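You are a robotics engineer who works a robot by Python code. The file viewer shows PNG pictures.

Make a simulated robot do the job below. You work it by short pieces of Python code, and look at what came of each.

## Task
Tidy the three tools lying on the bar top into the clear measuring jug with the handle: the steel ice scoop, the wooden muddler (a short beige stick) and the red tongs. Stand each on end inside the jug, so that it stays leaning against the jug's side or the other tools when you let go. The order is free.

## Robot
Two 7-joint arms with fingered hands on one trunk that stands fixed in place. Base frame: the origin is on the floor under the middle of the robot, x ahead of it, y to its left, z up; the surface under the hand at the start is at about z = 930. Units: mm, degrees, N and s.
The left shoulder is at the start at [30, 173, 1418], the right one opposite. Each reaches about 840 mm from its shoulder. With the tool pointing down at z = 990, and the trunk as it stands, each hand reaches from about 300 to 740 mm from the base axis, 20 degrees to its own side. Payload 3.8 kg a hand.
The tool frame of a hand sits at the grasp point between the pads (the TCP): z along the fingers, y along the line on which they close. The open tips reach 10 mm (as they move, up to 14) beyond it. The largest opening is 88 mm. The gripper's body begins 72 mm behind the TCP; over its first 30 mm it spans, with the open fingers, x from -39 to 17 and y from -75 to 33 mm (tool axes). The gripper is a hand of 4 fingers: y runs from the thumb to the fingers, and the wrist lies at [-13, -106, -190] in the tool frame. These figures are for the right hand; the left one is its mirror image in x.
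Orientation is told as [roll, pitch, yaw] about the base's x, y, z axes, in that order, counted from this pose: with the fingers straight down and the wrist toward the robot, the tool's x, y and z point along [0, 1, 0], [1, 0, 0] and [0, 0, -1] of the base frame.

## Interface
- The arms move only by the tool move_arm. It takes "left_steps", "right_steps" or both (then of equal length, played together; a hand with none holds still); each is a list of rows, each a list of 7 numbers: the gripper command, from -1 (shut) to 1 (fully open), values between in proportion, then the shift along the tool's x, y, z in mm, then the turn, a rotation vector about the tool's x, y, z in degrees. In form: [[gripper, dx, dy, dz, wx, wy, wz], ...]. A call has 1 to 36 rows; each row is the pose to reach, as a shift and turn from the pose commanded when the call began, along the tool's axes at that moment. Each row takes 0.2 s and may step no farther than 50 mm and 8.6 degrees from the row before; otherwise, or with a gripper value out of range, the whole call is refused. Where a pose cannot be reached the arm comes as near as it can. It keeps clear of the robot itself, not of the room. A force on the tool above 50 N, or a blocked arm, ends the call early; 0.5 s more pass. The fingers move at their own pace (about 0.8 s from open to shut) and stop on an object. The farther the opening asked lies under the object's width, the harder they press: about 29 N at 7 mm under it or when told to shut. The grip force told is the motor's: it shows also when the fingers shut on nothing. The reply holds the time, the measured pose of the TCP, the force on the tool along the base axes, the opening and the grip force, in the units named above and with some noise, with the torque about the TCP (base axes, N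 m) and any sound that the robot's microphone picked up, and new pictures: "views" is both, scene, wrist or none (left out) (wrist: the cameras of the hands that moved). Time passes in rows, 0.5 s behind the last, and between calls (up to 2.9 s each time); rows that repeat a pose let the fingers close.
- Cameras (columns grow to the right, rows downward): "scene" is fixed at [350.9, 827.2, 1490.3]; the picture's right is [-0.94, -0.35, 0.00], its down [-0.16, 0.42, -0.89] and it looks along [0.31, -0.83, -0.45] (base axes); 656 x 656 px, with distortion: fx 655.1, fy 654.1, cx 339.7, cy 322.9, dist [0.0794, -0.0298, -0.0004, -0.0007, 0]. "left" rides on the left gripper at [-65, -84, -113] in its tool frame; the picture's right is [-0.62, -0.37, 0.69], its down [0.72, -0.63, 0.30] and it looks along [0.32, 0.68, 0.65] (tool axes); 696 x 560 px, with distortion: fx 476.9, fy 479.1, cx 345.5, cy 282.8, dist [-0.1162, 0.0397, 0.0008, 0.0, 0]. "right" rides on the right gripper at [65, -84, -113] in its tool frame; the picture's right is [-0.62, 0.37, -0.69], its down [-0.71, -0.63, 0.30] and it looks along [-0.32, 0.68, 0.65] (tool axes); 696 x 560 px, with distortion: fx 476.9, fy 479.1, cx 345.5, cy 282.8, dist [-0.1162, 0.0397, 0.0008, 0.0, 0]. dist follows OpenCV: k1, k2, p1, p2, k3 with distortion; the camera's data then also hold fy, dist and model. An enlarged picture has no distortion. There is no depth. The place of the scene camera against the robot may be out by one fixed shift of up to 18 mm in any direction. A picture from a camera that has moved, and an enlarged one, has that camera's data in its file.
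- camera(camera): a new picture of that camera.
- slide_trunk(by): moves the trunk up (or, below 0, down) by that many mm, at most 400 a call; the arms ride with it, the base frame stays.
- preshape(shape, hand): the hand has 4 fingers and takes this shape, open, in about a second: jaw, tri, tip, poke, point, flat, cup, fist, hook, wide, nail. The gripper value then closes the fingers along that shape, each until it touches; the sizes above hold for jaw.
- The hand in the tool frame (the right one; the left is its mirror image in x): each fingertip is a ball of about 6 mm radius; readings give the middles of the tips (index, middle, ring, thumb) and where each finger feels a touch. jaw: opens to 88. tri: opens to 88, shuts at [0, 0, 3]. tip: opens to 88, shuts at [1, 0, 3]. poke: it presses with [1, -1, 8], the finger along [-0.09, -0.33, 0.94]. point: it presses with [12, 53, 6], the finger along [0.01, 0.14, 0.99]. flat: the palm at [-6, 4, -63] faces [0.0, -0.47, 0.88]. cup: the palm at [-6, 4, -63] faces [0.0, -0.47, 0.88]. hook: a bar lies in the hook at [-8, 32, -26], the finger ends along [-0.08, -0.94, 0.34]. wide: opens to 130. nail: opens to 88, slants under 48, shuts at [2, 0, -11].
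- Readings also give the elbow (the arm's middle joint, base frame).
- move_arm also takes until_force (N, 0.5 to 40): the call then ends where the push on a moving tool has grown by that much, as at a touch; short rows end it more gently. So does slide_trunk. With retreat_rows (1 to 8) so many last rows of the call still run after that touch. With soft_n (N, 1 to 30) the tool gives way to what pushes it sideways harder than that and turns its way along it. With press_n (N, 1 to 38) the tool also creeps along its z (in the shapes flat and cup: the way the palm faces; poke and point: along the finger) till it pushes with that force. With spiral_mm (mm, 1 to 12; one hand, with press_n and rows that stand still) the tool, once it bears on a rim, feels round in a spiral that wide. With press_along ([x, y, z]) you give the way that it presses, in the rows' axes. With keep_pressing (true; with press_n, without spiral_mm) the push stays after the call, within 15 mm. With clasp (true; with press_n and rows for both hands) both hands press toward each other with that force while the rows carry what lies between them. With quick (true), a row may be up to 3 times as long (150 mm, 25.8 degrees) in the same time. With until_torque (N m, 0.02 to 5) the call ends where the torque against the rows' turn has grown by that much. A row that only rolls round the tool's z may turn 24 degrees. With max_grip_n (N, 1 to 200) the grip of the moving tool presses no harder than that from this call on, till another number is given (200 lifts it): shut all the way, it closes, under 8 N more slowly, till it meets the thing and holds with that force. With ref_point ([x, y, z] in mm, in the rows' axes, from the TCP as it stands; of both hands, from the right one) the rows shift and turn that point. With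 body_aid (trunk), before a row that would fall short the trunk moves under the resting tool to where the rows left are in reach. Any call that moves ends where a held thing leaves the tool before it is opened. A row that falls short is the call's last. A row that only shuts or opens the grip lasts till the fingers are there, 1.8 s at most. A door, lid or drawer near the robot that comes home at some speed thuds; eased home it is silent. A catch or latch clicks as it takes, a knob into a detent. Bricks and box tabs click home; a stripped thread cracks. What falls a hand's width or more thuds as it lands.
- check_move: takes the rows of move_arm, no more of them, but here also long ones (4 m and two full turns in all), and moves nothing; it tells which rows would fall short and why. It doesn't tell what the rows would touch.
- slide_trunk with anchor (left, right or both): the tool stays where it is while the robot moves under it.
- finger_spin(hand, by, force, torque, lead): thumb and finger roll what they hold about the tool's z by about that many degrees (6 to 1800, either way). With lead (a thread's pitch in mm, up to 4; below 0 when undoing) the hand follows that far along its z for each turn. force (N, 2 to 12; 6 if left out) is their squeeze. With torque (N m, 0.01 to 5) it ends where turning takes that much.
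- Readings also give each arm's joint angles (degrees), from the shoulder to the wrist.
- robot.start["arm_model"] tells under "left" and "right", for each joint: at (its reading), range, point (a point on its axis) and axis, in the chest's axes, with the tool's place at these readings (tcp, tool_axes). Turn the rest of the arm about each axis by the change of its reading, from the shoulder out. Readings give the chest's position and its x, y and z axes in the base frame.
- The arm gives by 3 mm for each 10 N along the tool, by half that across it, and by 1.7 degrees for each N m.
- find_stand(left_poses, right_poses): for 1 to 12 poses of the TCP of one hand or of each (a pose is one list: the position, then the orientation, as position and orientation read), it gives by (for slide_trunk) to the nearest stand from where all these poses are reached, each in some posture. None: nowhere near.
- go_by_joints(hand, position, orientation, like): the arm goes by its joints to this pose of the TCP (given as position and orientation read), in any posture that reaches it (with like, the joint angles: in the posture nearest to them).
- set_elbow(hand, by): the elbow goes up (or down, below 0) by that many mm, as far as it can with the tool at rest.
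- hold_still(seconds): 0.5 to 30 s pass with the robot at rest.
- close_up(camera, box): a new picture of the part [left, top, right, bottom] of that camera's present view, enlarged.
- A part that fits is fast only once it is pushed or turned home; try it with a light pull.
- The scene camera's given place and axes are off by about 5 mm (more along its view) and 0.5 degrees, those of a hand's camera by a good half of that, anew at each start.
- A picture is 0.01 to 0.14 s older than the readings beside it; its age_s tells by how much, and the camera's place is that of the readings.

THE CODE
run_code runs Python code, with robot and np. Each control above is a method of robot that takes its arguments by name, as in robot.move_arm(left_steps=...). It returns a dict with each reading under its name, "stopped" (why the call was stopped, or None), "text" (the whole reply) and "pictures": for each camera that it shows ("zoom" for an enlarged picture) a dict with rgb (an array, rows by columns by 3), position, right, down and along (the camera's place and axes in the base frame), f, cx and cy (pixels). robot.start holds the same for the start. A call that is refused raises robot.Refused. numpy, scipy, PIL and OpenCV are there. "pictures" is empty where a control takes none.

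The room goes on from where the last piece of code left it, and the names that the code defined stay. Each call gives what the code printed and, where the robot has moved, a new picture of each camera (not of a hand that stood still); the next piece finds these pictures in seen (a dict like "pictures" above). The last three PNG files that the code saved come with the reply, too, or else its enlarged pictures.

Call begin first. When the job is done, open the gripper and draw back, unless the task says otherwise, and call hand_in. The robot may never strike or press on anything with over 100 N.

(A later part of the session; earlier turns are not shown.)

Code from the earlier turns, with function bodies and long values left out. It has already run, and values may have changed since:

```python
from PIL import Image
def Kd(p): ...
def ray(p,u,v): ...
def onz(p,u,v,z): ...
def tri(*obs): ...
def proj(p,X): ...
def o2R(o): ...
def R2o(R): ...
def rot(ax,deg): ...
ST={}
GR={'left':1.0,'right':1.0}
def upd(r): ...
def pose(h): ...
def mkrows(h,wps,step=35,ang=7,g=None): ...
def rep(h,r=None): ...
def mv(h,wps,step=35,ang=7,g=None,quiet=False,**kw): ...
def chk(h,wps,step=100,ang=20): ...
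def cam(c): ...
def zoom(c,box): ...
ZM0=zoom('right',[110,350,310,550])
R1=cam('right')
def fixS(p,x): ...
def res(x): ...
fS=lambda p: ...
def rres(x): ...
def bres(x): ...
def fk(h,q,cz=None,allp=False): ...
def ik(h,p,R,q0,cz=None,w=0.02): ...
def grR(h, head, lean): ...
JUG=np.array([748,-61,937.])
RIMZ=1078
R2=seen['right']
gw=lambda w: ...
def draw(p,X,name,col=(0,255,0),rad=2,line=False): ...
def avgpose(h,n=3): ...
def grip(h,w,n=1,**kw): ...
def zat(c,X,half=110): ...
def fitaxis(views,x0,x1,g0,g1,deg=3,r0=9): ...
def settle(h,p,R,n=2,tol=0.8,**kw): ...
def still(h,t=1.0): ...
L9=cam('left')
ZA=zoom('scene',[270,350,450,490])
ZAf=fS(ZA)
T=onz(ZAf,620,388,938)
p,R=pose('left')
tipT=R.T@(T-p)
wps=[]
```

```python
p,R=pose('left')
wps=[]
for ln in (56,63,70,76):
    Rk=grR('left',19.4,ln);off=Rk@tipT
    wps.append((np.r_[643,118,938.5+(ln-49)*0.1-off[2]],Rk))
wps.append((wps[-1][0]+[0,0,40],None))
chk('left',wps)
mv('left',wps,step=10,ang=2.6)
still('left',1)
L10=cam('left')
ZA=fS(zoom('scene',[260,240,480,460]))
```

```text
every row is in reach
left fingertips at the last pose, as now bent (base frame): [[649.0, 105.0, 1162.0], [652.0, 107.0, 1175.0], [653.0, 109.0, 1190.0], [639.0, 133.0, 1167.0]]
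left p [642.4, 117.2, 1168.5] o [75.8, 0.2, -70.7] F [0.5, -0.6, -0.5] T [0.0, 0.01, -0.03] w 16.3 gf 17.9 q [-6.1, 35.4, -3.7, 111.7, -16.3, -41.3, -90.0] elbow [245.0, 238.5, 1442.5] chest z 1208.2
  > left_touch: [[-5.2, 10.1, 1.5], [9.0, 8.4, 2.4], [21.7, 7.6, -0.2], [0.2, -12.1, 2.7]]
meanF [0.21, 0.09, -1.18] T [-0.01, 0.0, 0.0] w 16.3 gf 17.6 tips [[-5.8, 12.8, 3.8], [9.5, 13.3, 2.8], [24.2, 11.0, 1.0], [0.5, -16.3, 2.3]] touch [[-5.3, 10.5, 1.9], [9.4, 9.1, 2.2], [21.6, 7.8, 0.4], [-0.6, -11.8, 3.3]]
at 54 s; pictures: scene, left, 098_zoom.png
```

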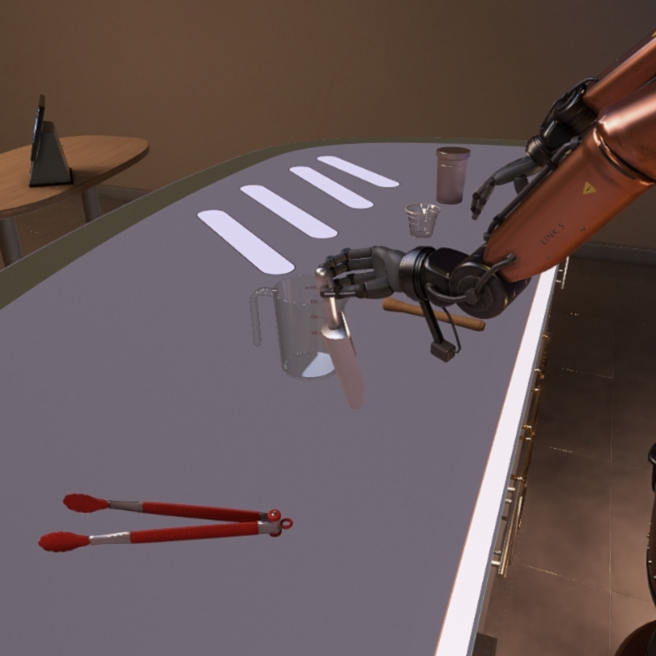

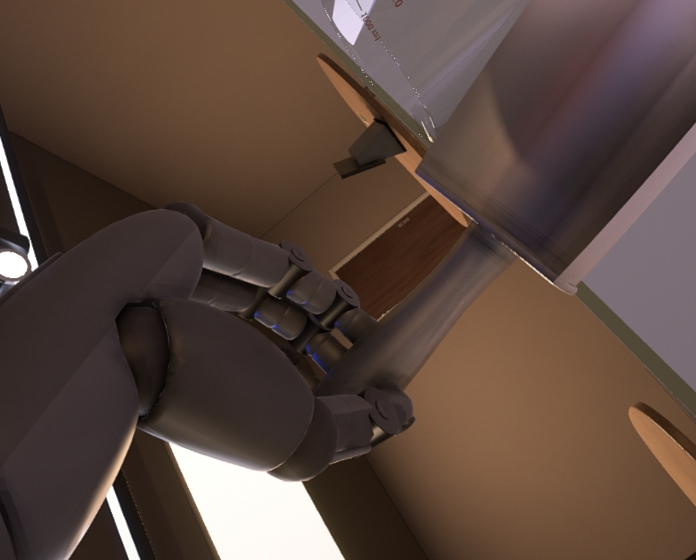

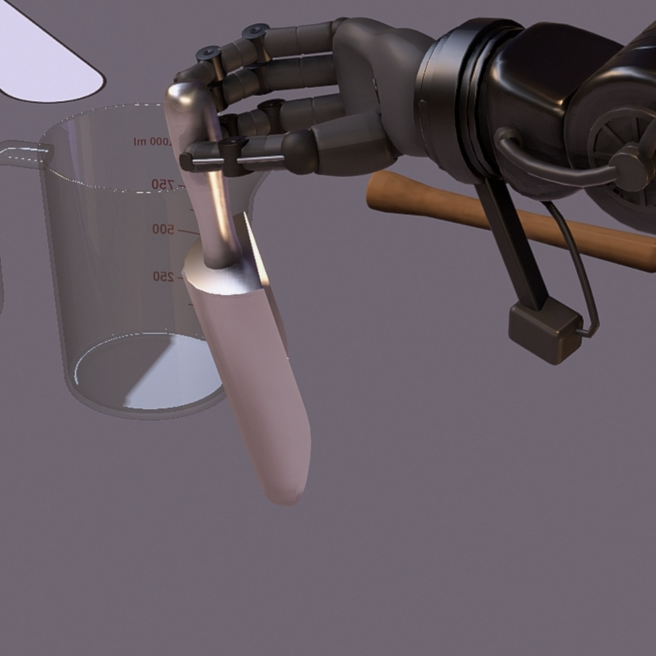

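```python
p,R=pose('left')
c1,e1_=tri((ZA,246,211),(L10,415,171));c2,e2_=tri((ZA,263,290),(L10,556,283))
c1T=R.T@(c1-p);c2T=R.T@(c2-p);print(c1T,e1_,c2T,e2_,np.linalg.norm(c1T-c2T))
print('tip proj',proj(ZA,p+R@tipT))
# scoop model from its first rest pose
cA0=np.array([627,79.4,956.4]);cB0=np.array([603.3,142.1,966.7]);T0=np.array([488.3,79.4,937.])
def frame(c1,c2,T):
    m=(c1+c2)/2;w=(c2-c1)/np.linalg.norm(c2-c1);d=T-m;d-=w*(d@w);L=np.linalg.norm(d);d/=L;return m,w,d,np.cross(w,d),L
print(frame(cA0,cB0,T0));print(frame(c1T,c2T,tipT))
m,w,d,n,L=frame(c1T,c2T,tipT)
ang=np.arcsin(26/L)
sg=1 if n[2]>0 else -1; n=n*sg   # toward the convex side
ax=d*np.cos(ang)-n*np.sin(ang);nb=n*np.cos(ang)+d*np.sin(ang)
SC=[]
for sx,hw,top,dep in((0,35,0,31),(40,35,0,30),(80,34,1,29),(100,30,8,28),(115,22,16,27),(126,10,23,26)):
    for t in np.linspace(0,np.pi,9):
        SC.append(m+ax*sx+w*hw*np.cos(t)+nb*(top+(dep-top)*np.sin(t)))
SC.append(tipT);SC=np.array(SC);print(ax,nb)
draw(ZA,p+SC@R.T,'ov.png')
```

```text
[-56.9  42.1  -3.3] [0.4, 0.4] [-62.9 -28.  -10.4] [0.7, 0.7] 70.63859998944874
tip proj [[273.7 496. ]]
(array([615.1, 110.8, 961.5]), array([-0.3,  0.9,  0.2]), array([-0.9, -0.3, -0.2]), array([-0.1, -0.2,  1. ]), np.float64(132.44428607276257))
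(array([-59.9,   7.1,  -6.8]), array([-0.1, -1. , -0.1]), array([-1. ,  0.1,  0.2]), array([-0.2,  0.1, -1. ]), np.float64(129.26009321502696))
[-1.   0.1 -0. ] [-0.  -0.1  1. ]
at 54 s; pictures: ov.png
```

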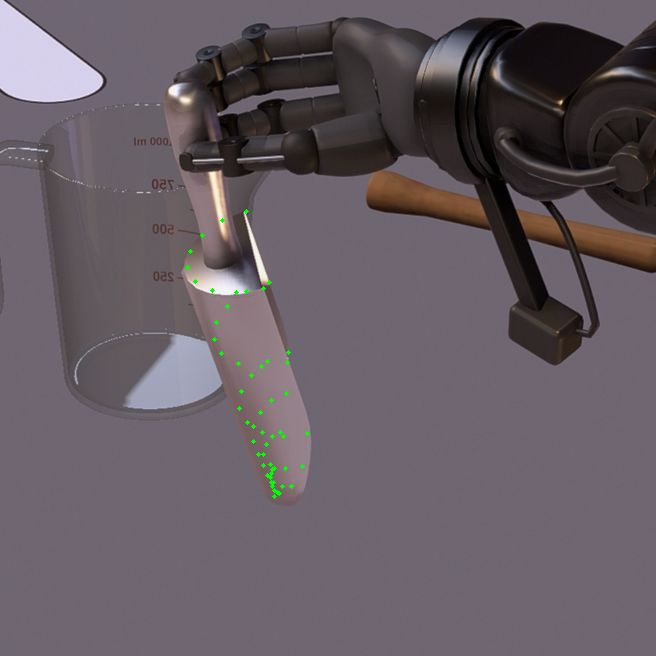

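```python
chk('right',[([490,-320,1130],o2R([0,0,55]))])
mv('right',[([490,-320,1130],o2R([0,0,55]))])
Ri=grR('left',0,74)
tipgoal=JUG+[4,0,0]
pin=tipgoal-Ri@tipT;print(pin)
W=pin+SC@Ri.T
rr=np.linalg.norm(W[:,:2]-JUG[:2],axis=1);wall=44+(W[:,2]-937)/141*12
print('min gap',(wall-rr).min(),W[np.argmin(wall-rr)])
chk('left',[([660,100,1295],grR('left',10,76)),(pin+[0,0,170],Ri),(pin,Ri),(pin+[15,0,-3],grR('left',0,68))])
```

```text
every row is in reach
right fingertips at the last pose, as now bent (base frame): [[513.0, -277.0, 1128.0], [525.0, -284.0, 1127.0], [537.0, -292.0, 1130.0], [460.0, -361.0, 1129.0]]
right p [490.2, -319.6, 1128.1] o [-0.1, 0.3, 55.3] F [0.1, 0.1, -0.1] T [-0.01, 0.0, -0.04] w 87.7 gf 0.0 q [-5.2, 29.7, -42.1, 90.1, -134.6, -62.2, 69.7] elbow [215.3, -274.1, 1455.7] chest z 1208.2
  > left_touch: [[-5.1, 9.6, 2.5], [8.4, 9.1, 1.5], [21.6, 8.0, 0.9], [-0.6, -12.0, 2.5]]
[ 788.3  -55.9 1121.7]
min gap 6.135550324996963 [ 747.1 -103.5  991.3]
every row is in reach
left fingertips at the last pose, as now bent (base frame): [[804.0, -69.0, 1113.0], [809.0, -68.0, 1126.0], [813.0, -66.0, 1140.0], [805.0, -40.0, 1118.0]]
at 56 s; pictures: scene, right
```

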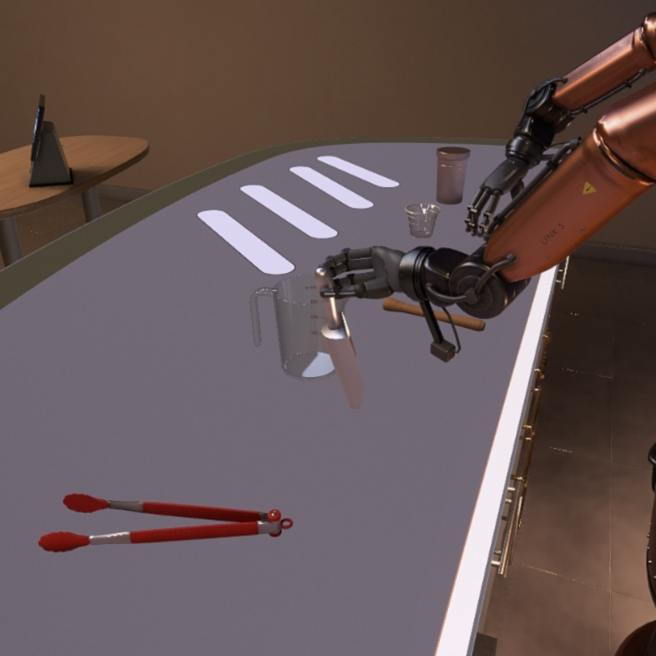

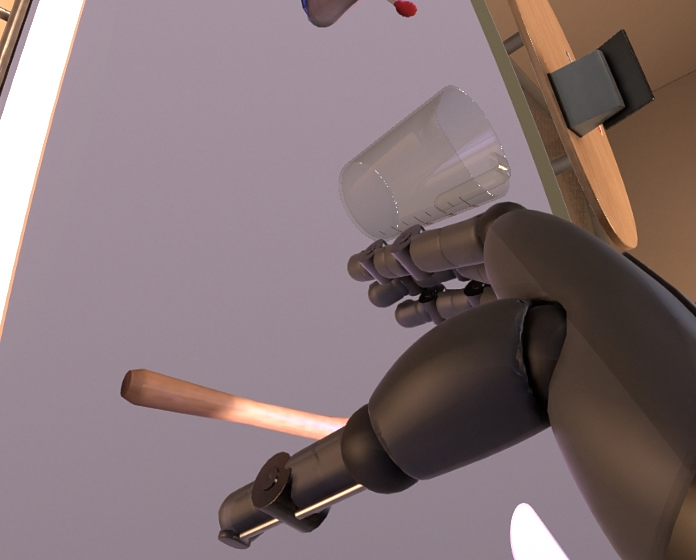

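```python
R3=seen['right']
mv('right',[([500,-300,1190],o2R([0,-8,50]))])
mv('left',[([655,105,1295],grR('left',12,76)),(pin+[0,0,170],Ri)],step=14,ang=3)
still('left',1)
R4=cam('right')
ZR=zat('right',JUG+[0,0,110],130)
ZA=fS(zoom('scene',[210,150,450,390]))
```

```text
right p [502.0, -299.8, 1191.9] o [0.1, -8.5, 49.5] F [-0.4, 0.1, 0.3] T [0.03, -0.01, 0.01] w 87.7 gf 0.0 q [-8.1, 23.3, -41.9, 90.6, -130.5, -62.8, 75.8] elbow [179.9, -272.8, 1476.5] chest z 1208.2
  > left_touch: [[-5.2, 10.1, 1.7], [9.1, 9.2, 1.4], [21.7, 8.1, -0.1], [-0.2, -12.2, 3.3]]
left p [785.5, -55.1, 1290.5] o [74.2, -0.1, -90.2] F [0.0, 0.2, -1.3] T [-0.02, -0.04, -0.01] w 16.4 gf 17.7 q [0.5, 71.3, 61.3, 38.7, -56.3, 22.5, -97.3] elbow [338.7, 176.3, 1299.6] chest z 1208.2
  > left_touch: [[-5.0, 9.7, 2.1], [7.7, 8.1, 2.4], [20.9, 7.6, 0.2], [-0.6, -12.6, 3.0]]
meanF [0.05, 0.29, -1.0] T [-0.02, -0.03, 0.01] w 15.4 gf 17.1 tips [[-4.9, 12.7, 2.6], [7.9, 12.0, 4.0], [23.9, 11.0, 1.2], [0.6, -16.1, 3.6]] touch [[-4.5, 10.9, 1.6], [7.8, 9.2, 2.2], [21.5, 7.4, -0.5], [0.4, -12.0, 3.2]]
at 63 s; pictures: scene, right, left, 109_zoom.png, 110_zoom.png
```

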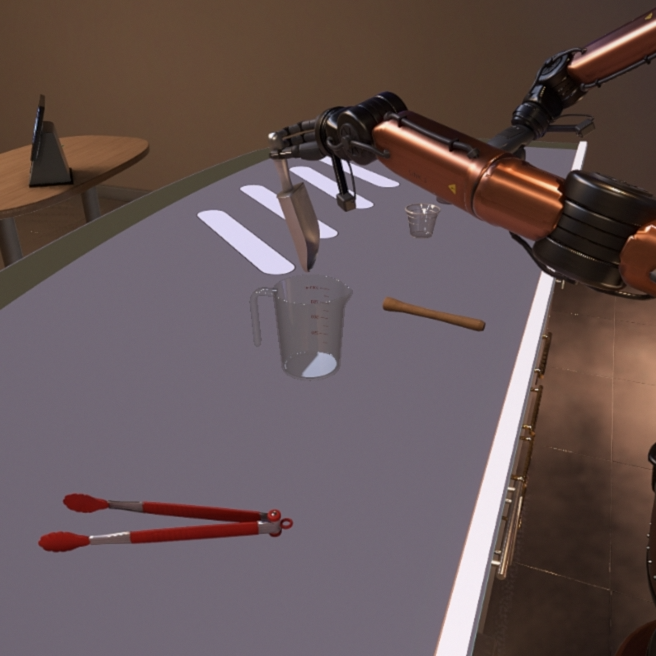

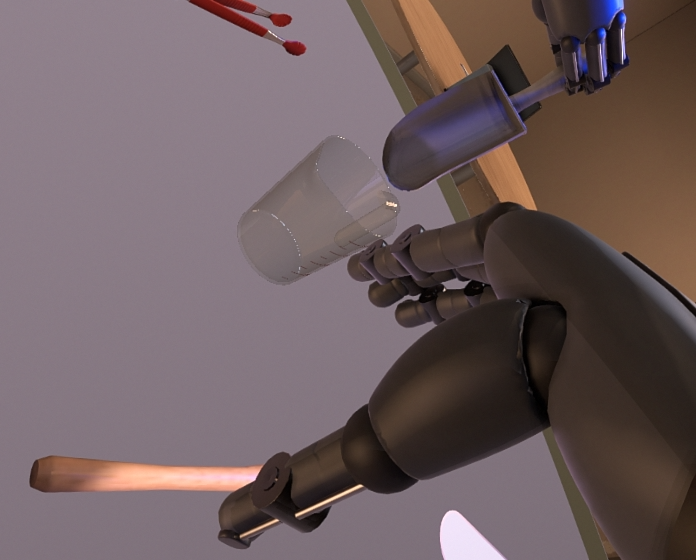

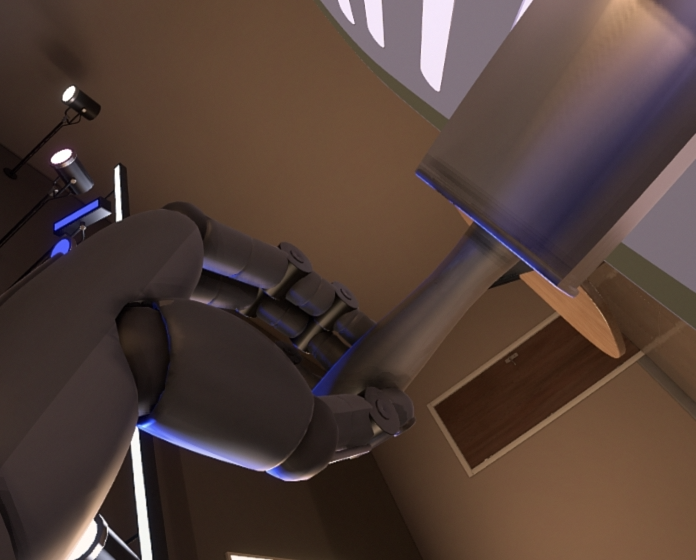

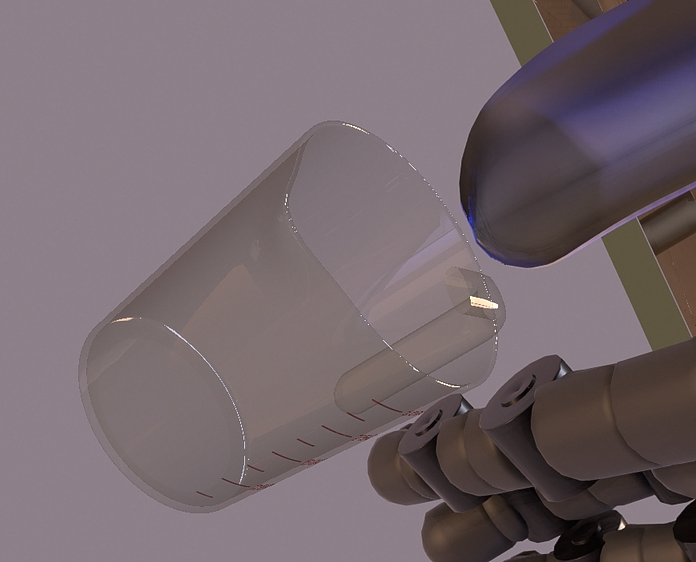

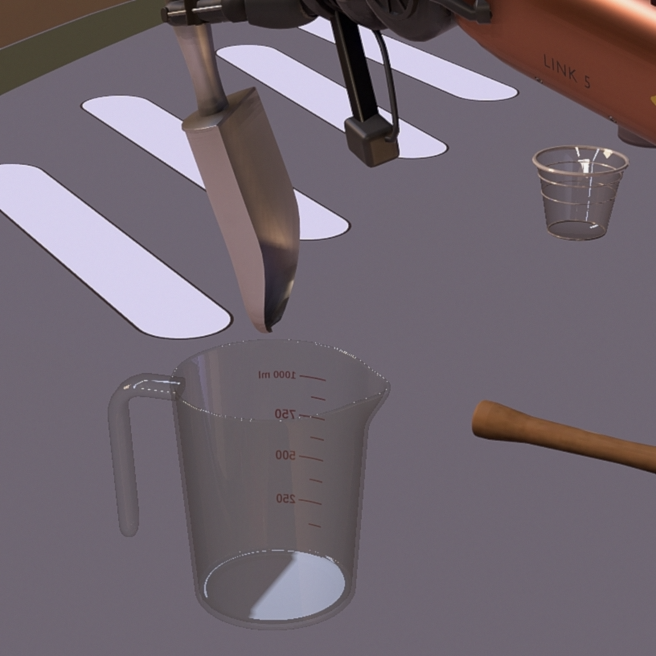

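```python
p,R=pose('left')
def jugpts(c=JUG):
    t=np.linspace(0,2*np.pi,37)[:-1]
    return np.r_[np.c_[c[0]+58.5*np.cos(t),c[1]+58.5*np.sin(t),np.full(36,RIMZ)],np.c_[c[0]+44*np.cos(t),c[1]+44*np.sin(t),np.full(36,937)]]
print('tip',tri((ZA,269,331),(ZR,470,228)),'model',p+R@tipT)
print('c1',tri((ZA,255,87),(R4,526,130)),p+R@c1T,'c2',tri((ZA,217,125),(R4,489,65)),p+R@c2T)
draw(ZA,np.r_[p+SC@R.T,jugpts()],'ov1.png');draw(ZR,np.r_[p+SC@R.T,jugpts()],'ov2.png')
```

```text
tip (array([ 750.1,  -67.2, 1105. ]), [0.9, 0.9]) model [ 749.6  -60.3 1105.9]
c1 (array([ 766.7,  -95.6, 1240.5]), [0.1, 0.1]) [ 766.5  -97.1 1236.9] c2 (array([ 756.6,  -21.2, 1237.8]), [0.8, 0.8]) [ 758.3  -27.1 1232.9]
at 63 s; pictures: ov1.png, ov2.png
```

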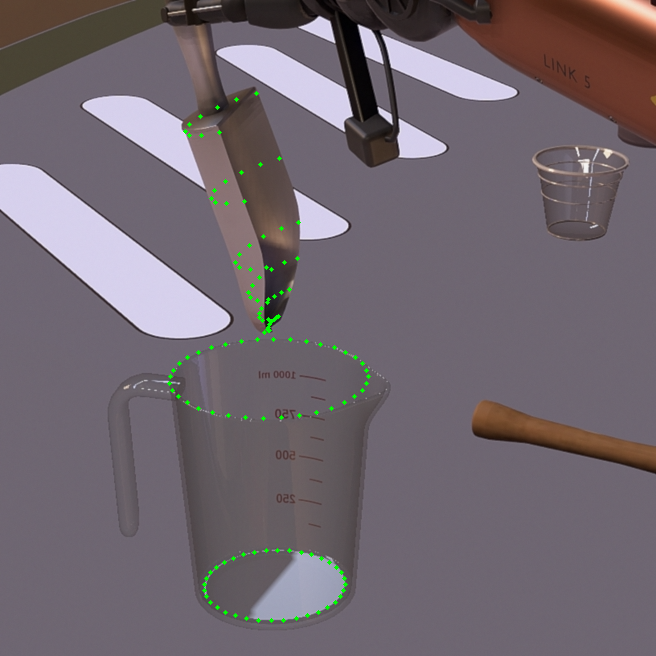

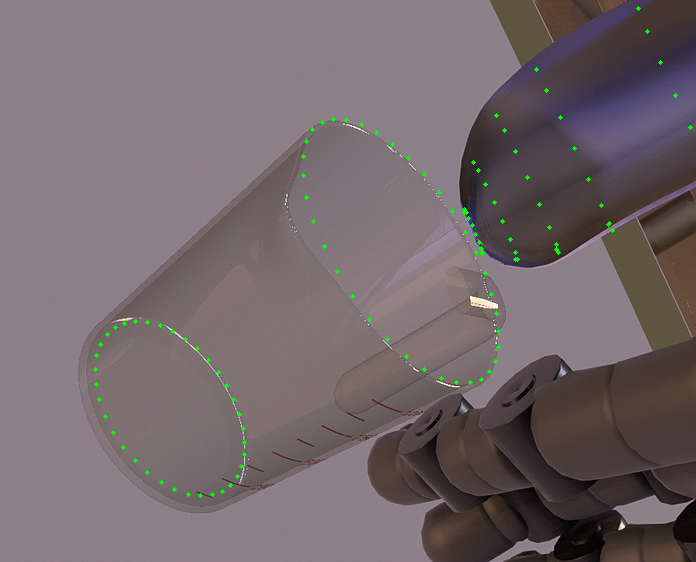

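```python
mv('left',[(pin+[0,0,100],Ri)],step=10,until_force=3)
if not ST['stopped']: mv('left',[(pin+[0,0,20],Ri)],step=8,until_force=3)
ZR=zat('right',JUG+[0,0,100],130)
ZA=fS(zoom('scene',[210,190,430,410]))
```

```text
left p [789.2, -58.8, 1221.1] o [74.2, -0.1, -90.2] F [-0.6, -0.1, -2.3] T [0.01, -0.04, 0.0] w 15.6 gf 15.3 q [4.4, 74.4, 56.9, 45.8, -57.7, 13.4, -94.9] elbow [346.5, 190.3, 1275.7] chest z 1208.2
  > left_touch: [[-3.6, 10.1, 2.3], [8.4, 8.3, 2.4], [21.7, 6.8, -0.2], [-0.4, -11.7, 3.6]]
left p [789.4, -53.4, 1143.0] o [74.2, -0.2, -89.7] F [0.2, -0.2, -1.6] T [0.04, -0.01, 0.0] w 16.1 gf 16.7 q [7.8, 79.7, 53.5, 49.5, -59.5, 5.0, -94.8] elbow [352.8, 200.7, 1238.8] chest z 1208.2
  > left_touch: [[-4.3, 9.5, 2.3], [9.1, 9.4, 2.0], [21.5, 8.0, -0.3], [1.3, -11.3, 2.3]]
at 70 s; pictures: scene, left, 115_zoom.png, 116_zoom.png
```

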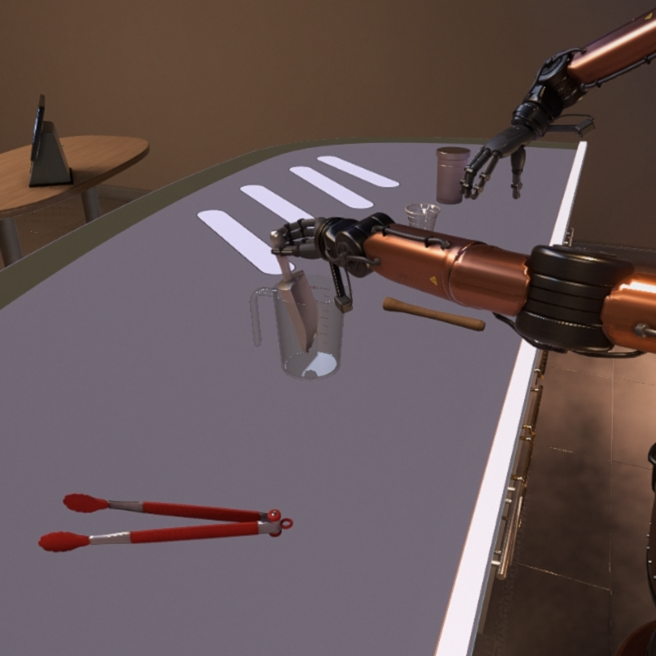

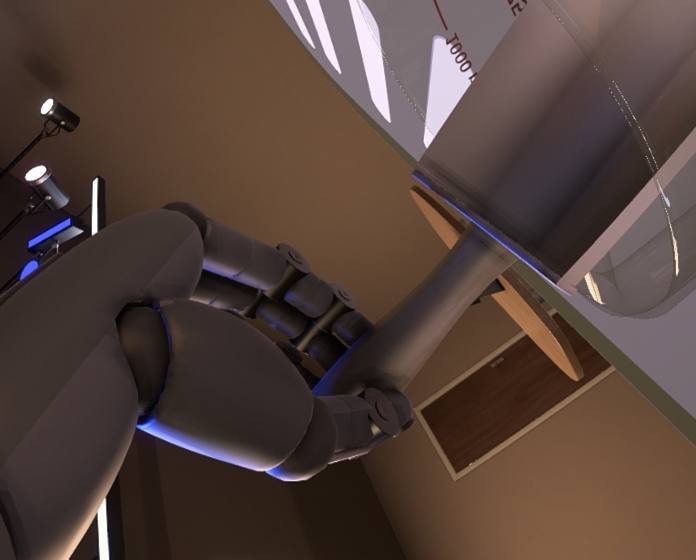

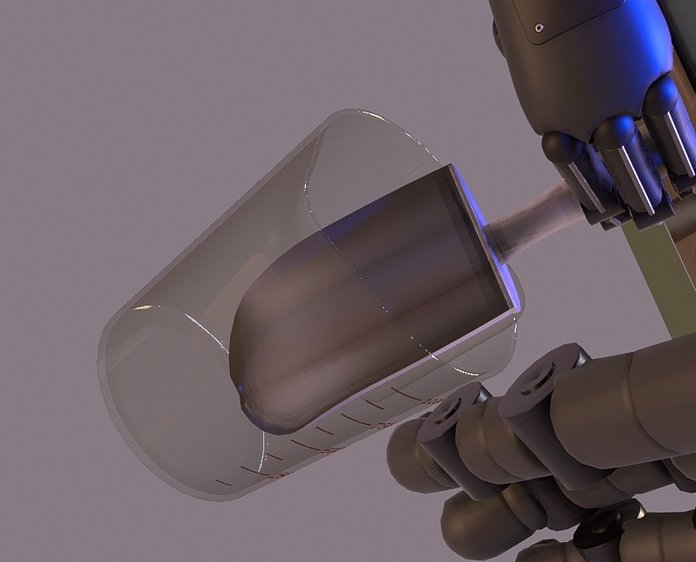

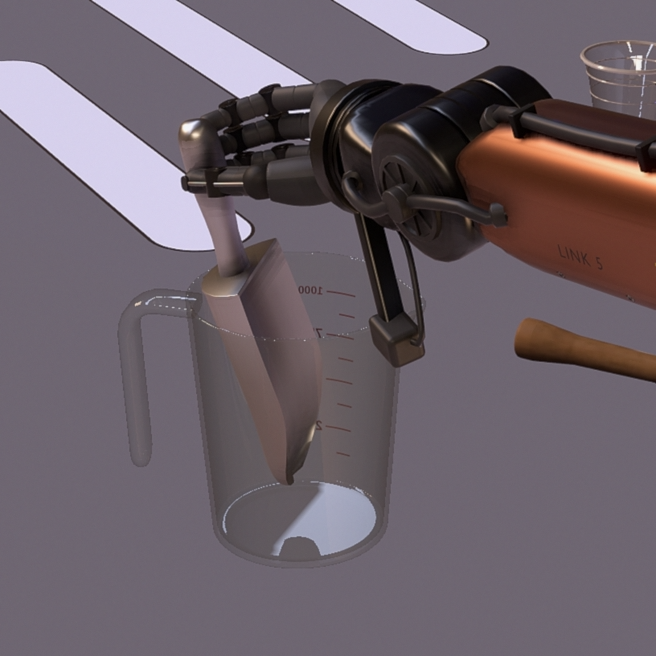

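```python
Ri2=grR('left',0,72.5)
pin2=JUG+[8,0,0]-Ri2@tipT
mv('left',[(pin2+[0,0,10],Ri2)],step=4,until_force=2)
mv('left',[(pin2+[0,0,-6],Ri2)],step=1.5,until_force=1.5)
still('left',1)
p,R=pose('left');print('tip',p+R@tipT)
ZR=zat('right',JUG+[0,0,100],130)
ZA=fS(zoom('scene',[210,190,430,410]))
```

```text
left p [797.3, -56.9, 1131.9] o [72.3, 0.5, -89.7] F [-0.3, 0.2, -1.1] T [-0.03, 0.03, -0.01] w 15.7 gf 16.1 q [6.8, 83.8, 59.6, 43.5, -59.6, 10.2, -100.5] elbow [353.4, 185.5, 1222.4] chest z 1208.2
  > left_touch: [[-6.5, 9.9, 2.5], [8.1, 8.8, 2.1], [21.4, 8.5, 0.0], [-0.2, -12.1, 2.9]]
STOPPED: stopped in row 10 (left hand): the force on the tool changed by as much as was asked; the commanded pose now lies on the row's line, as far along as the tool got
left p [796.6, -56.2, 1119.2] o [72.4, 0.0, -90.2] F [0.6, -0.3, -1.8] T [0.01, 0.03, -0.01] w 15.7 gf 17.3 q [8.0, 86.2, 62.9, 43.1, -59.5, 10.6, -104.6] elbow [357.0, 190.2, 1206.4] chest z 1208.2
  > left_touch: [[-4.2, 10.3, 2.6], [9.1, 9.1, 3.0], [22.7, 7.4, 0.0], [0.3, -12.1, 3.6]]
meanF [0.03, 0.01, -0.17] T [-0.03, 0.0, -0.01] w 16.2 gf 15.4 tips [[-5.5, 12.2, 3.0], [8.9, 13.2, 3.9], [24.2, 10.4, 1.2], [-0.7, -16.1, 2.8]] touch [[-5.6, 10.1, 1.6], [8.9, 8.4, 2.1], [22.4, 6.2, 0.7], [0.1, -12.1, 2.4]]
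tip [754.5 -60.8 936.4]
at 75 s; pictures: scene, left, 122_zoom.png, 123_zoom.png
```

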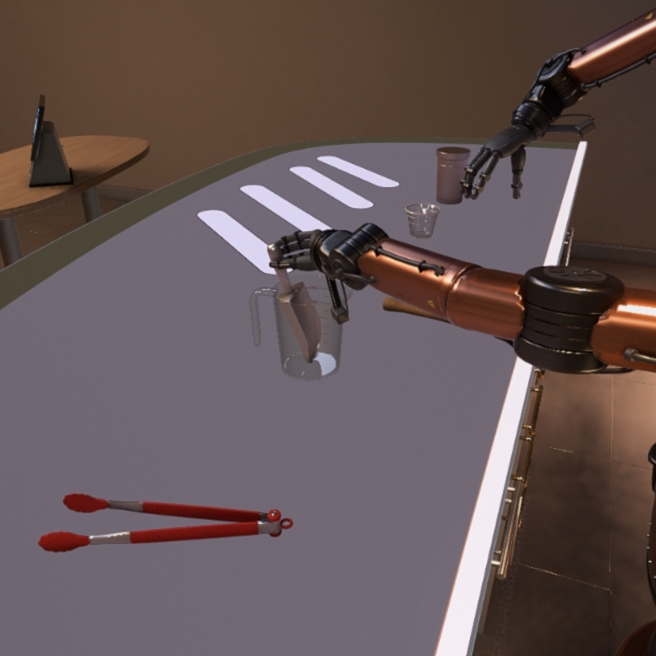

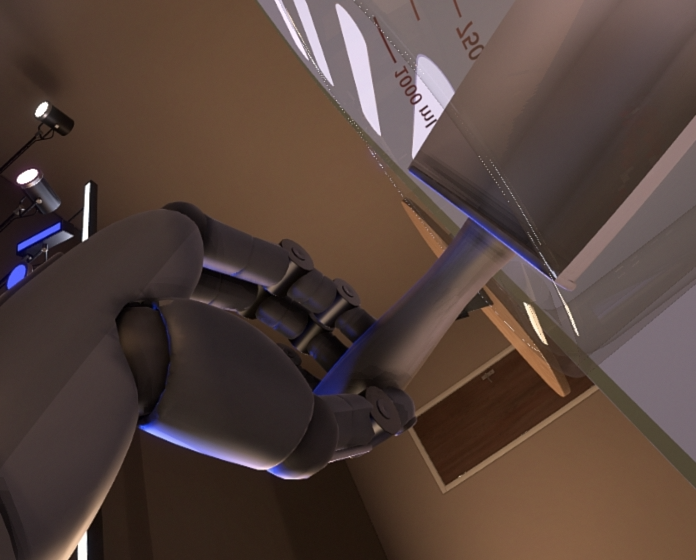

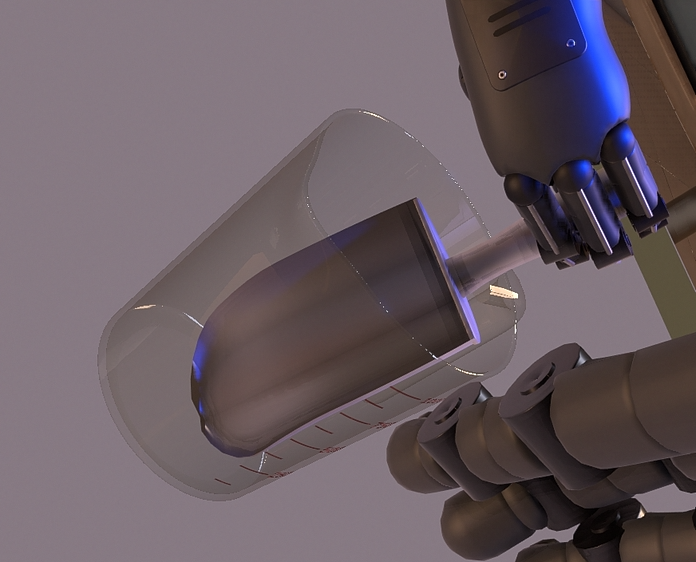

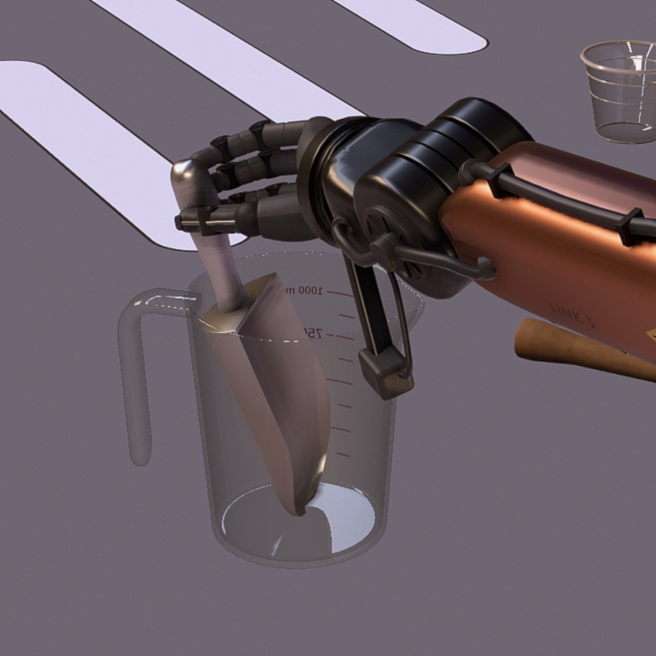

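```python
p,R=pose('left');T=p+R@tipT
R3_=rot([0,1,0],2.3)@R
mv('left',[(T-R3_@tipT,R3_)],step=1.5,ang=0.5,until_force=2)
rows=[[gw(w),0,0,0,0,0,0] for w in (16,19,22,25,28,32,38,44)]
r=upd(robot.move_arm(left_steps=rows));GR['left']=gw(44);rep('left',r)
print([l for l in r['text'].split('\n') if 'sound' in l or 'touch' in l])
still('left',1.5)
ZR=zat('right',JUG+[0,0,100],130)
ZA=fS(zoom('scene',[210,190,430,410]))
```

```text
left p [804.6, -54.9, 1117.2] o [70.0, 0.0, -90.4] F [-0.3, -0.6, -1.2] T [0.04, 0.03, -0.02] w 16.2 gf 16.7 q [5.7, 88.9, 68.6, 35.6, -57.7, 16.9, -110.7] elbow [352.7, 171.8, 1202.4] chest z 1208.2
  > left_touch: [[-6.1, 9.4, 2.7], [9.3, 9.7, 1.5], [22.8, 7.3, 1.2], [-1.1, -12.6, 2.8]]
left p [804.7, -54.6, 1117.4] o [70.1, 0.1, -90.4] F [0.2, 0.3, -0.7] T [0.0, -0.03, -0.03] w 42.7 gf 0.1 q [5.7, 88.8, 68.5, 35.6, -57.7, 16.8, -110.7] elbow [352.7, 171.8, 1202.4] chest z 1208.2
[]
meanF [0.01, -0.08, 0.13] T [0.0, -0.01, -0.02] w 43.0 gf 0.1 tips [[-5.3, 27.9, 2.9], [8.9, 28.0, 2.5], [23.3, 28.3, -0.3], [-0.8, -28.1, 2.1]] touch None
at 80 s; pictures: scene, left, 129_zoom.png, 130_zoom.png
```

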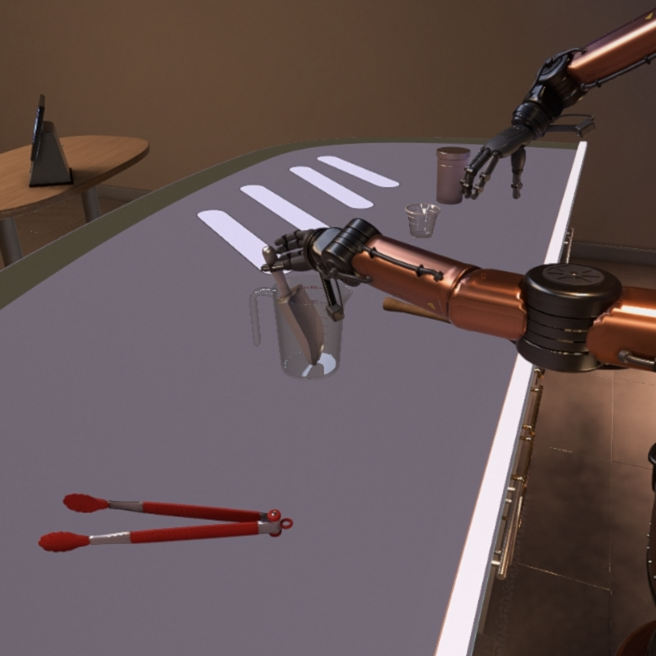

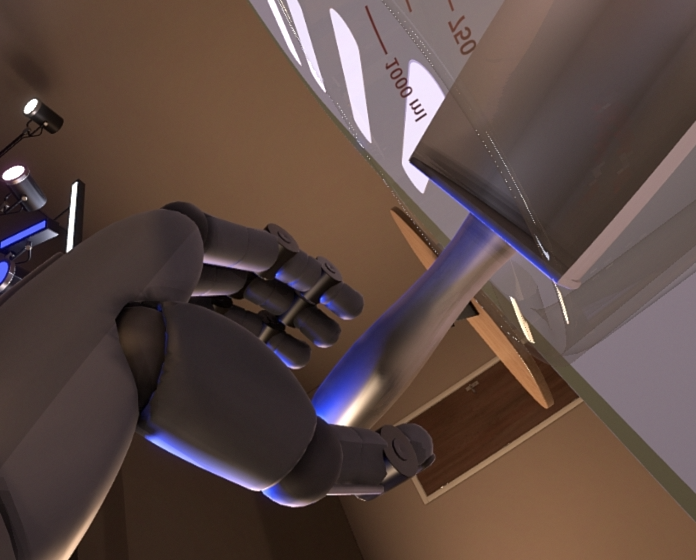

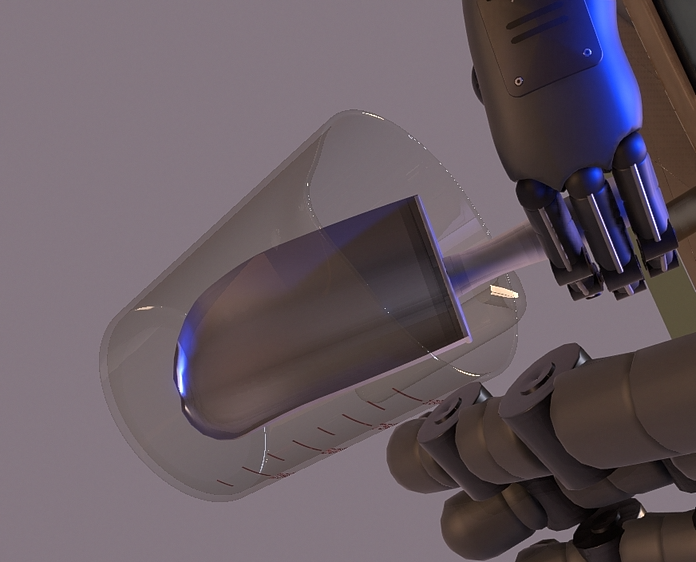

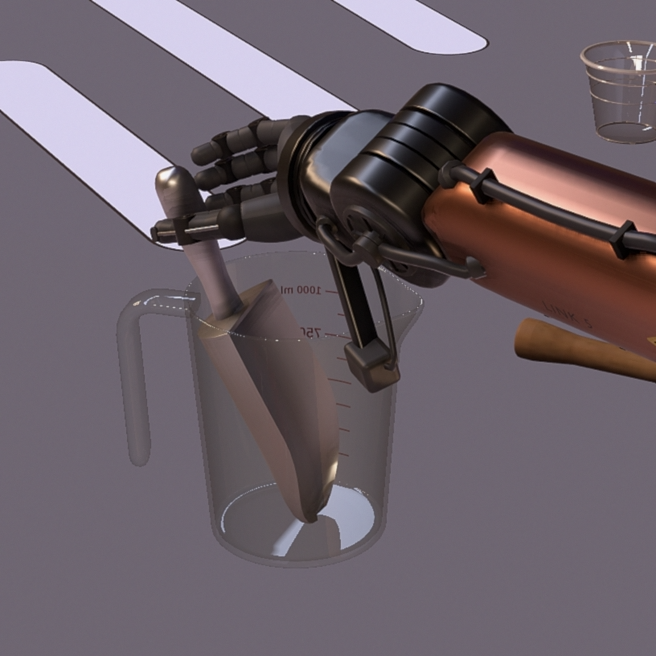

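```python
p,R=pose('left')
mv('left',[(p-35*R[:,2]+[0,0,15],R),(p+[-110,30,100],R)],step=12)
ZR=zat('right',JUG+[0,0,100],130)
ZA=fS(zoom('scene',[210,190,430,410]))
Rt=grR('left',20,30)
chk('left',[([620,200,1200],grR('left',15,50)),([620,300,1080],Rt),([672,325,950],Rt)])
```

```text
left p [693.5, -23.3, 1217.2] o [70.1, 0.1, -90.3] F [-0.2, -0.2, 0.7] T [0.0, 0.02, -0.01] w 43.0 gf 0.0 q [2.5, 46.0, 24.3, 85.1, -44.9, -9.5, -74.2] elbow [286.5, 241.1, 1400.0] chest z 1208.2
every row is in reach
left fingertips at the last pose, as now bent (base frame): [[679.0, 295.0, 944.0], [690.0, 300.0, 951.0], [700.0, 303.0, 961.0], [663.0, 350.0, 947.0]]
at 84 s; pictures: scene, left, 134_zoom.png, 135_zoom.png
```

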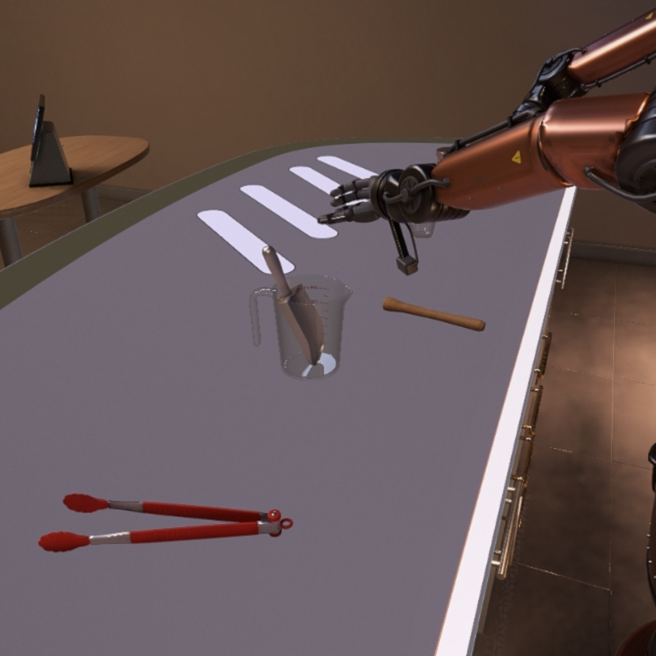

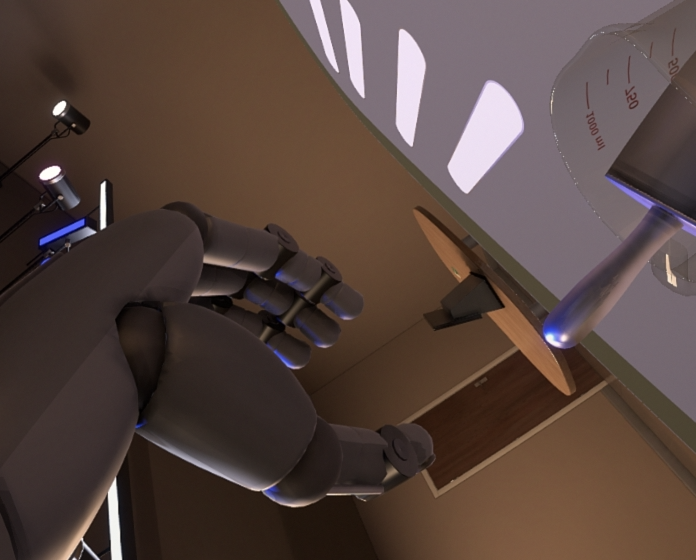

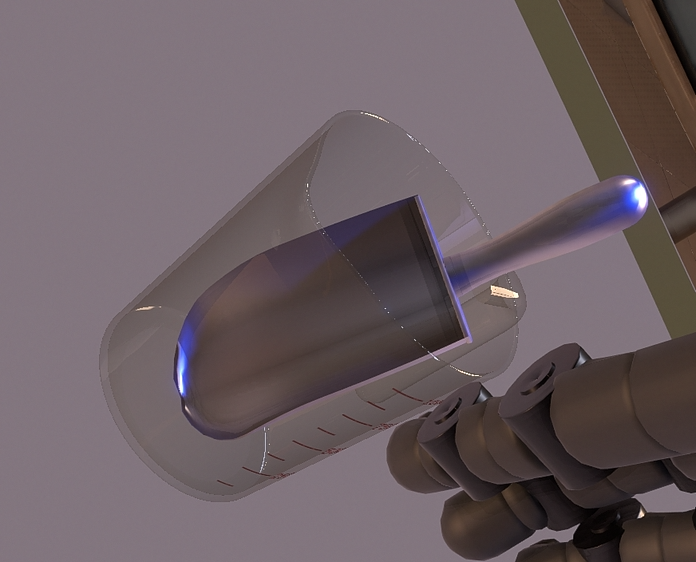

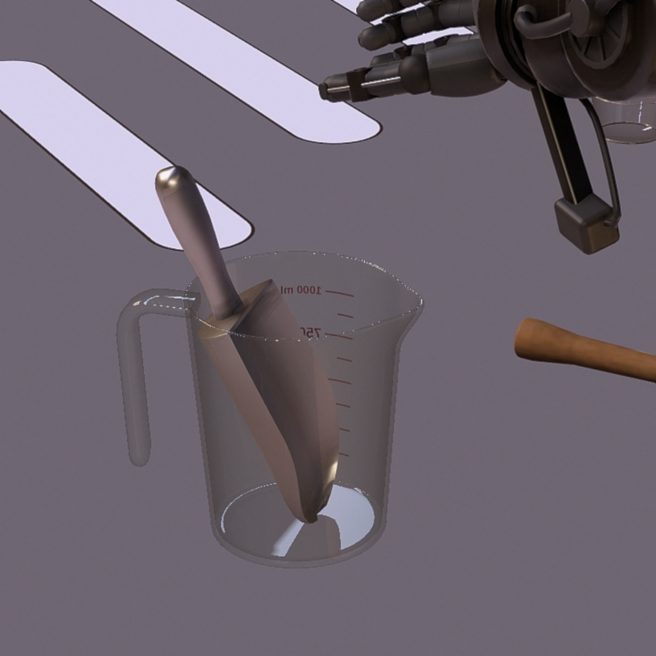

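```python
mv('left',[([600,120,1230],grR('left',20,40)),([560,150,1200],o2R([0,-5,-50]))],g=gw(60))
Rm=grR('right',-7.3,5)
chk('right',[([520,-270,1050],Rm),([515,-298,946],Rm)])
mv('right',[([500,-265,1040],Rm)],g=gw(60))
upd(robot.hold_still(seconds=0.5))
M1=cam('right')
mv('right',[([490,-350,1000],Rm)],step=20)
upd(robot.hold_still(seconds=0.5))
M2=cam('right')
Image.fromarray(M1['rgb']).save('m1.png')
ZM1=zat('right',[540,-300,944],140)
```

```text
left p [560.5, 148.2, 1201.7] o [-0.2, -5.2, -49.7] F [-1.2, -0.5, 0.3] T [-0.01, 0.0, 0.01] w 56.6 gf 0.1 q [25.6, 29.4, 34.3, 87.4, -5.1, 40.9, -50.1] elbow [204.3, 324.5, 1435.4] chest z 1208.2
every row is in reach
right fingertips at the last pose, as now bent (base frame): [[516.0, -249.0, 943.0], [530.0, -250.0, 943.0], [543.0, -252.0, 947.0], [508.0, -348.0, 945.0]]
right p [500.8, -269.2, 1042.5] o [-4.6, -0.1, 82.8] F [-0.5, 0.5, 0.4] T [-0.02, -0.02, -0.02] w 58.4 gf 0.1 q [-0.8, 41.9, -34.1, 87.7, -134.1, -64.4, 44.3] elbow [269.3, -265.7, 1410.5] chest z 1208.2
right p [490.3, -346.5, 997.7] o [-5.2, -0.1, 83.1] F [-0.7, 0.2, 0.0] T [0.01, 0.01, 0.02] w 58.4 gf 0.0 q [10.8, 48.1, -34.1, 79.6, -133.1, -69.3, 35.9] elbow [281.0, -306.2, 1366.4] chest z 1208.2
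at 90 s; pictures: scene, right, left, m1.png
```

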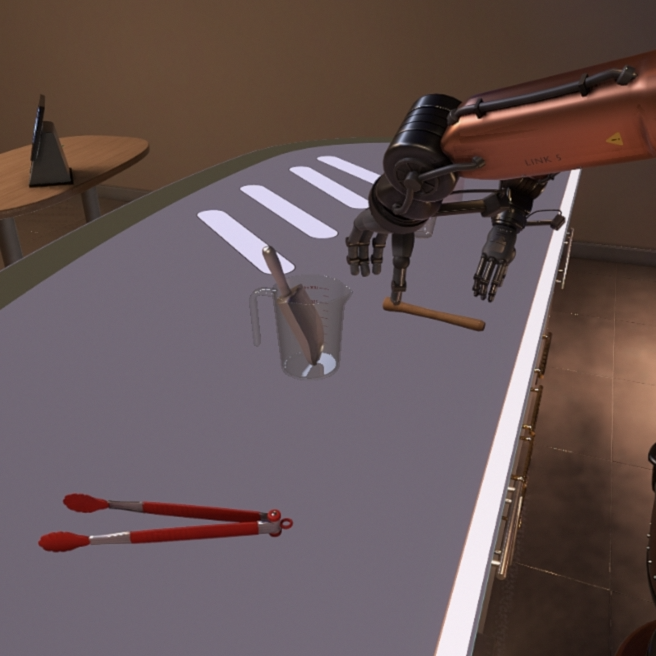

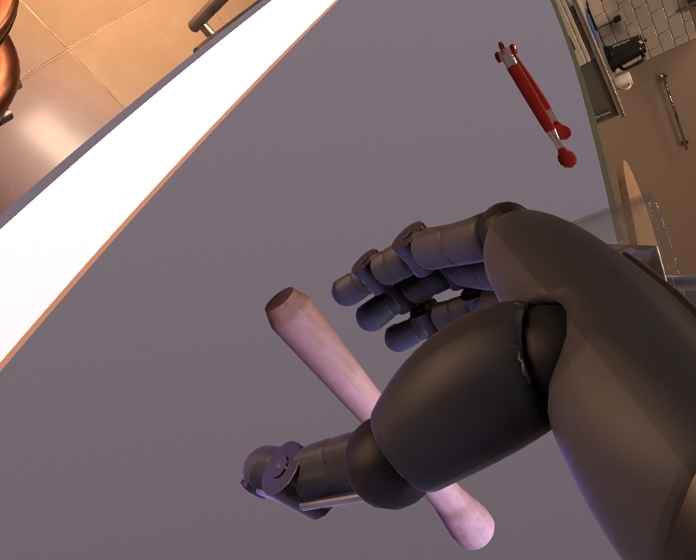

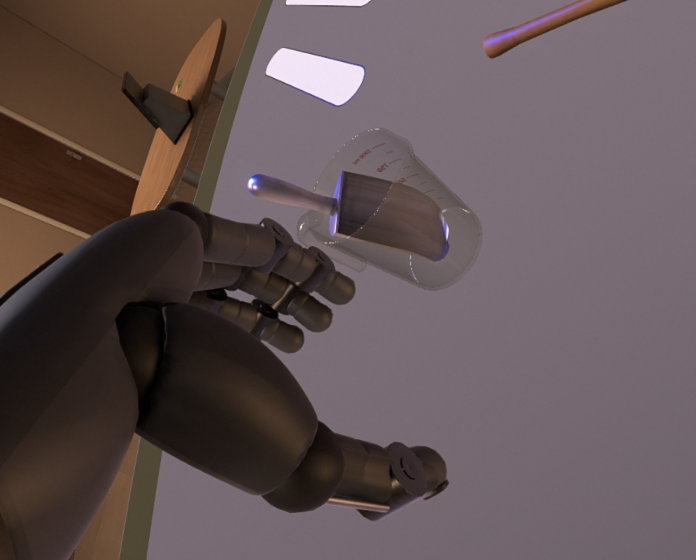

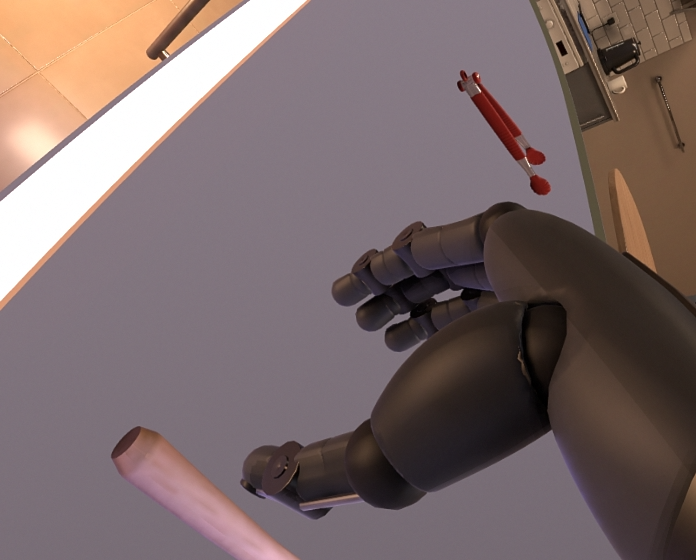

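```python
E0,er=tri((M1,125.5,441.5),(M2,279.5,298.5),(ZM0,184,467),(R3,126,382));print(E0,er)
print(tri((M1,125.5,441.5),(M2,279.5,298.5)))
E1,er=tri((M2,477,532),(ZM0,514,76),(R1,184,222),(R2,235,183));print(E1,er,np.linalg.norm(E1-E0))
am=(E1-E0)/np.linalg.norm(E1-E0);print(np.degrees(np.arctan2(am[1],am[0])),np.degrees(np.arcsin(am[2])))
def axd(p,u,v,A,a):
    o,d=ray(p,u,v);n=np.cross(a,d);n/=np.linalg.norm(n);t=np.linalg.lstsq(np.c_[a,-d],o-A,rcond=None)[0][0];return round(t,1),round((o-A)@n,1)
for p_,l in((M2,[(272,328),(306,295),(320,380),(345,345),(360,421),(380,394)]),(M1,[(121,474),(160,433),(180,517),(215,488),(240,559),(280,545)]),(ZM0,[(180,425),(227,466),(280,315),(314,352),(400,180),(432,205),(480,72),(530,108)])):
    print([axd(p_,u,v,E0,am) for u,v in l])
```

```text
[ 493.2 -294.6  943.2] [0.6, 0.2, 0.4, 0.8]
(array([ 492.8, -295.1,  943.7]), [0.2, 0.2])
[ 697.4 -322.   946.3] [0.5, 1.0, 1.1, 2.5] 206.02054242553172
-7.662978778755315 0.86137823525202
[(np.float64(8.7), np.float64(-11.6)), (np.float64(7.0), np.float64(10.4)), (np.float64(46.0), np.float64(-10.6)), (np.float64(40.2), np.float64(10.0)), (np.float64(80.0), np.float64(-8.9)), (np.float64(75.6), np.float64(8.2))]
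[(np.float64(7.6), np.float64(-11.2)), (np.float64(8.5), np.float64(11.2)), (np.float64(41.8), np.float64(-9.9)), (np.float64(46.7), np.float64(8.8)), (np.float64(81.2), np.float64(-8.4)), (np.float64(96.2), np.float64(7.8))]
[(np.float64(9.2), np.float64(10.7)), (np.float64(9.1), np.float64(-11.8)), (np.float64(59.0), np.float64(9.7)), (np.float64(56.8), np.float64(-9.7)), (np.float64(131.0), np.float64(9.1)), (np.float64(131.9), np.float64(-8.4)), (np.float64(195.1), np.float64(14.1)), (np.float64(197.7), np.float64(-14.6))]
at 90 s; pictures: none, as the robot has not moved
```

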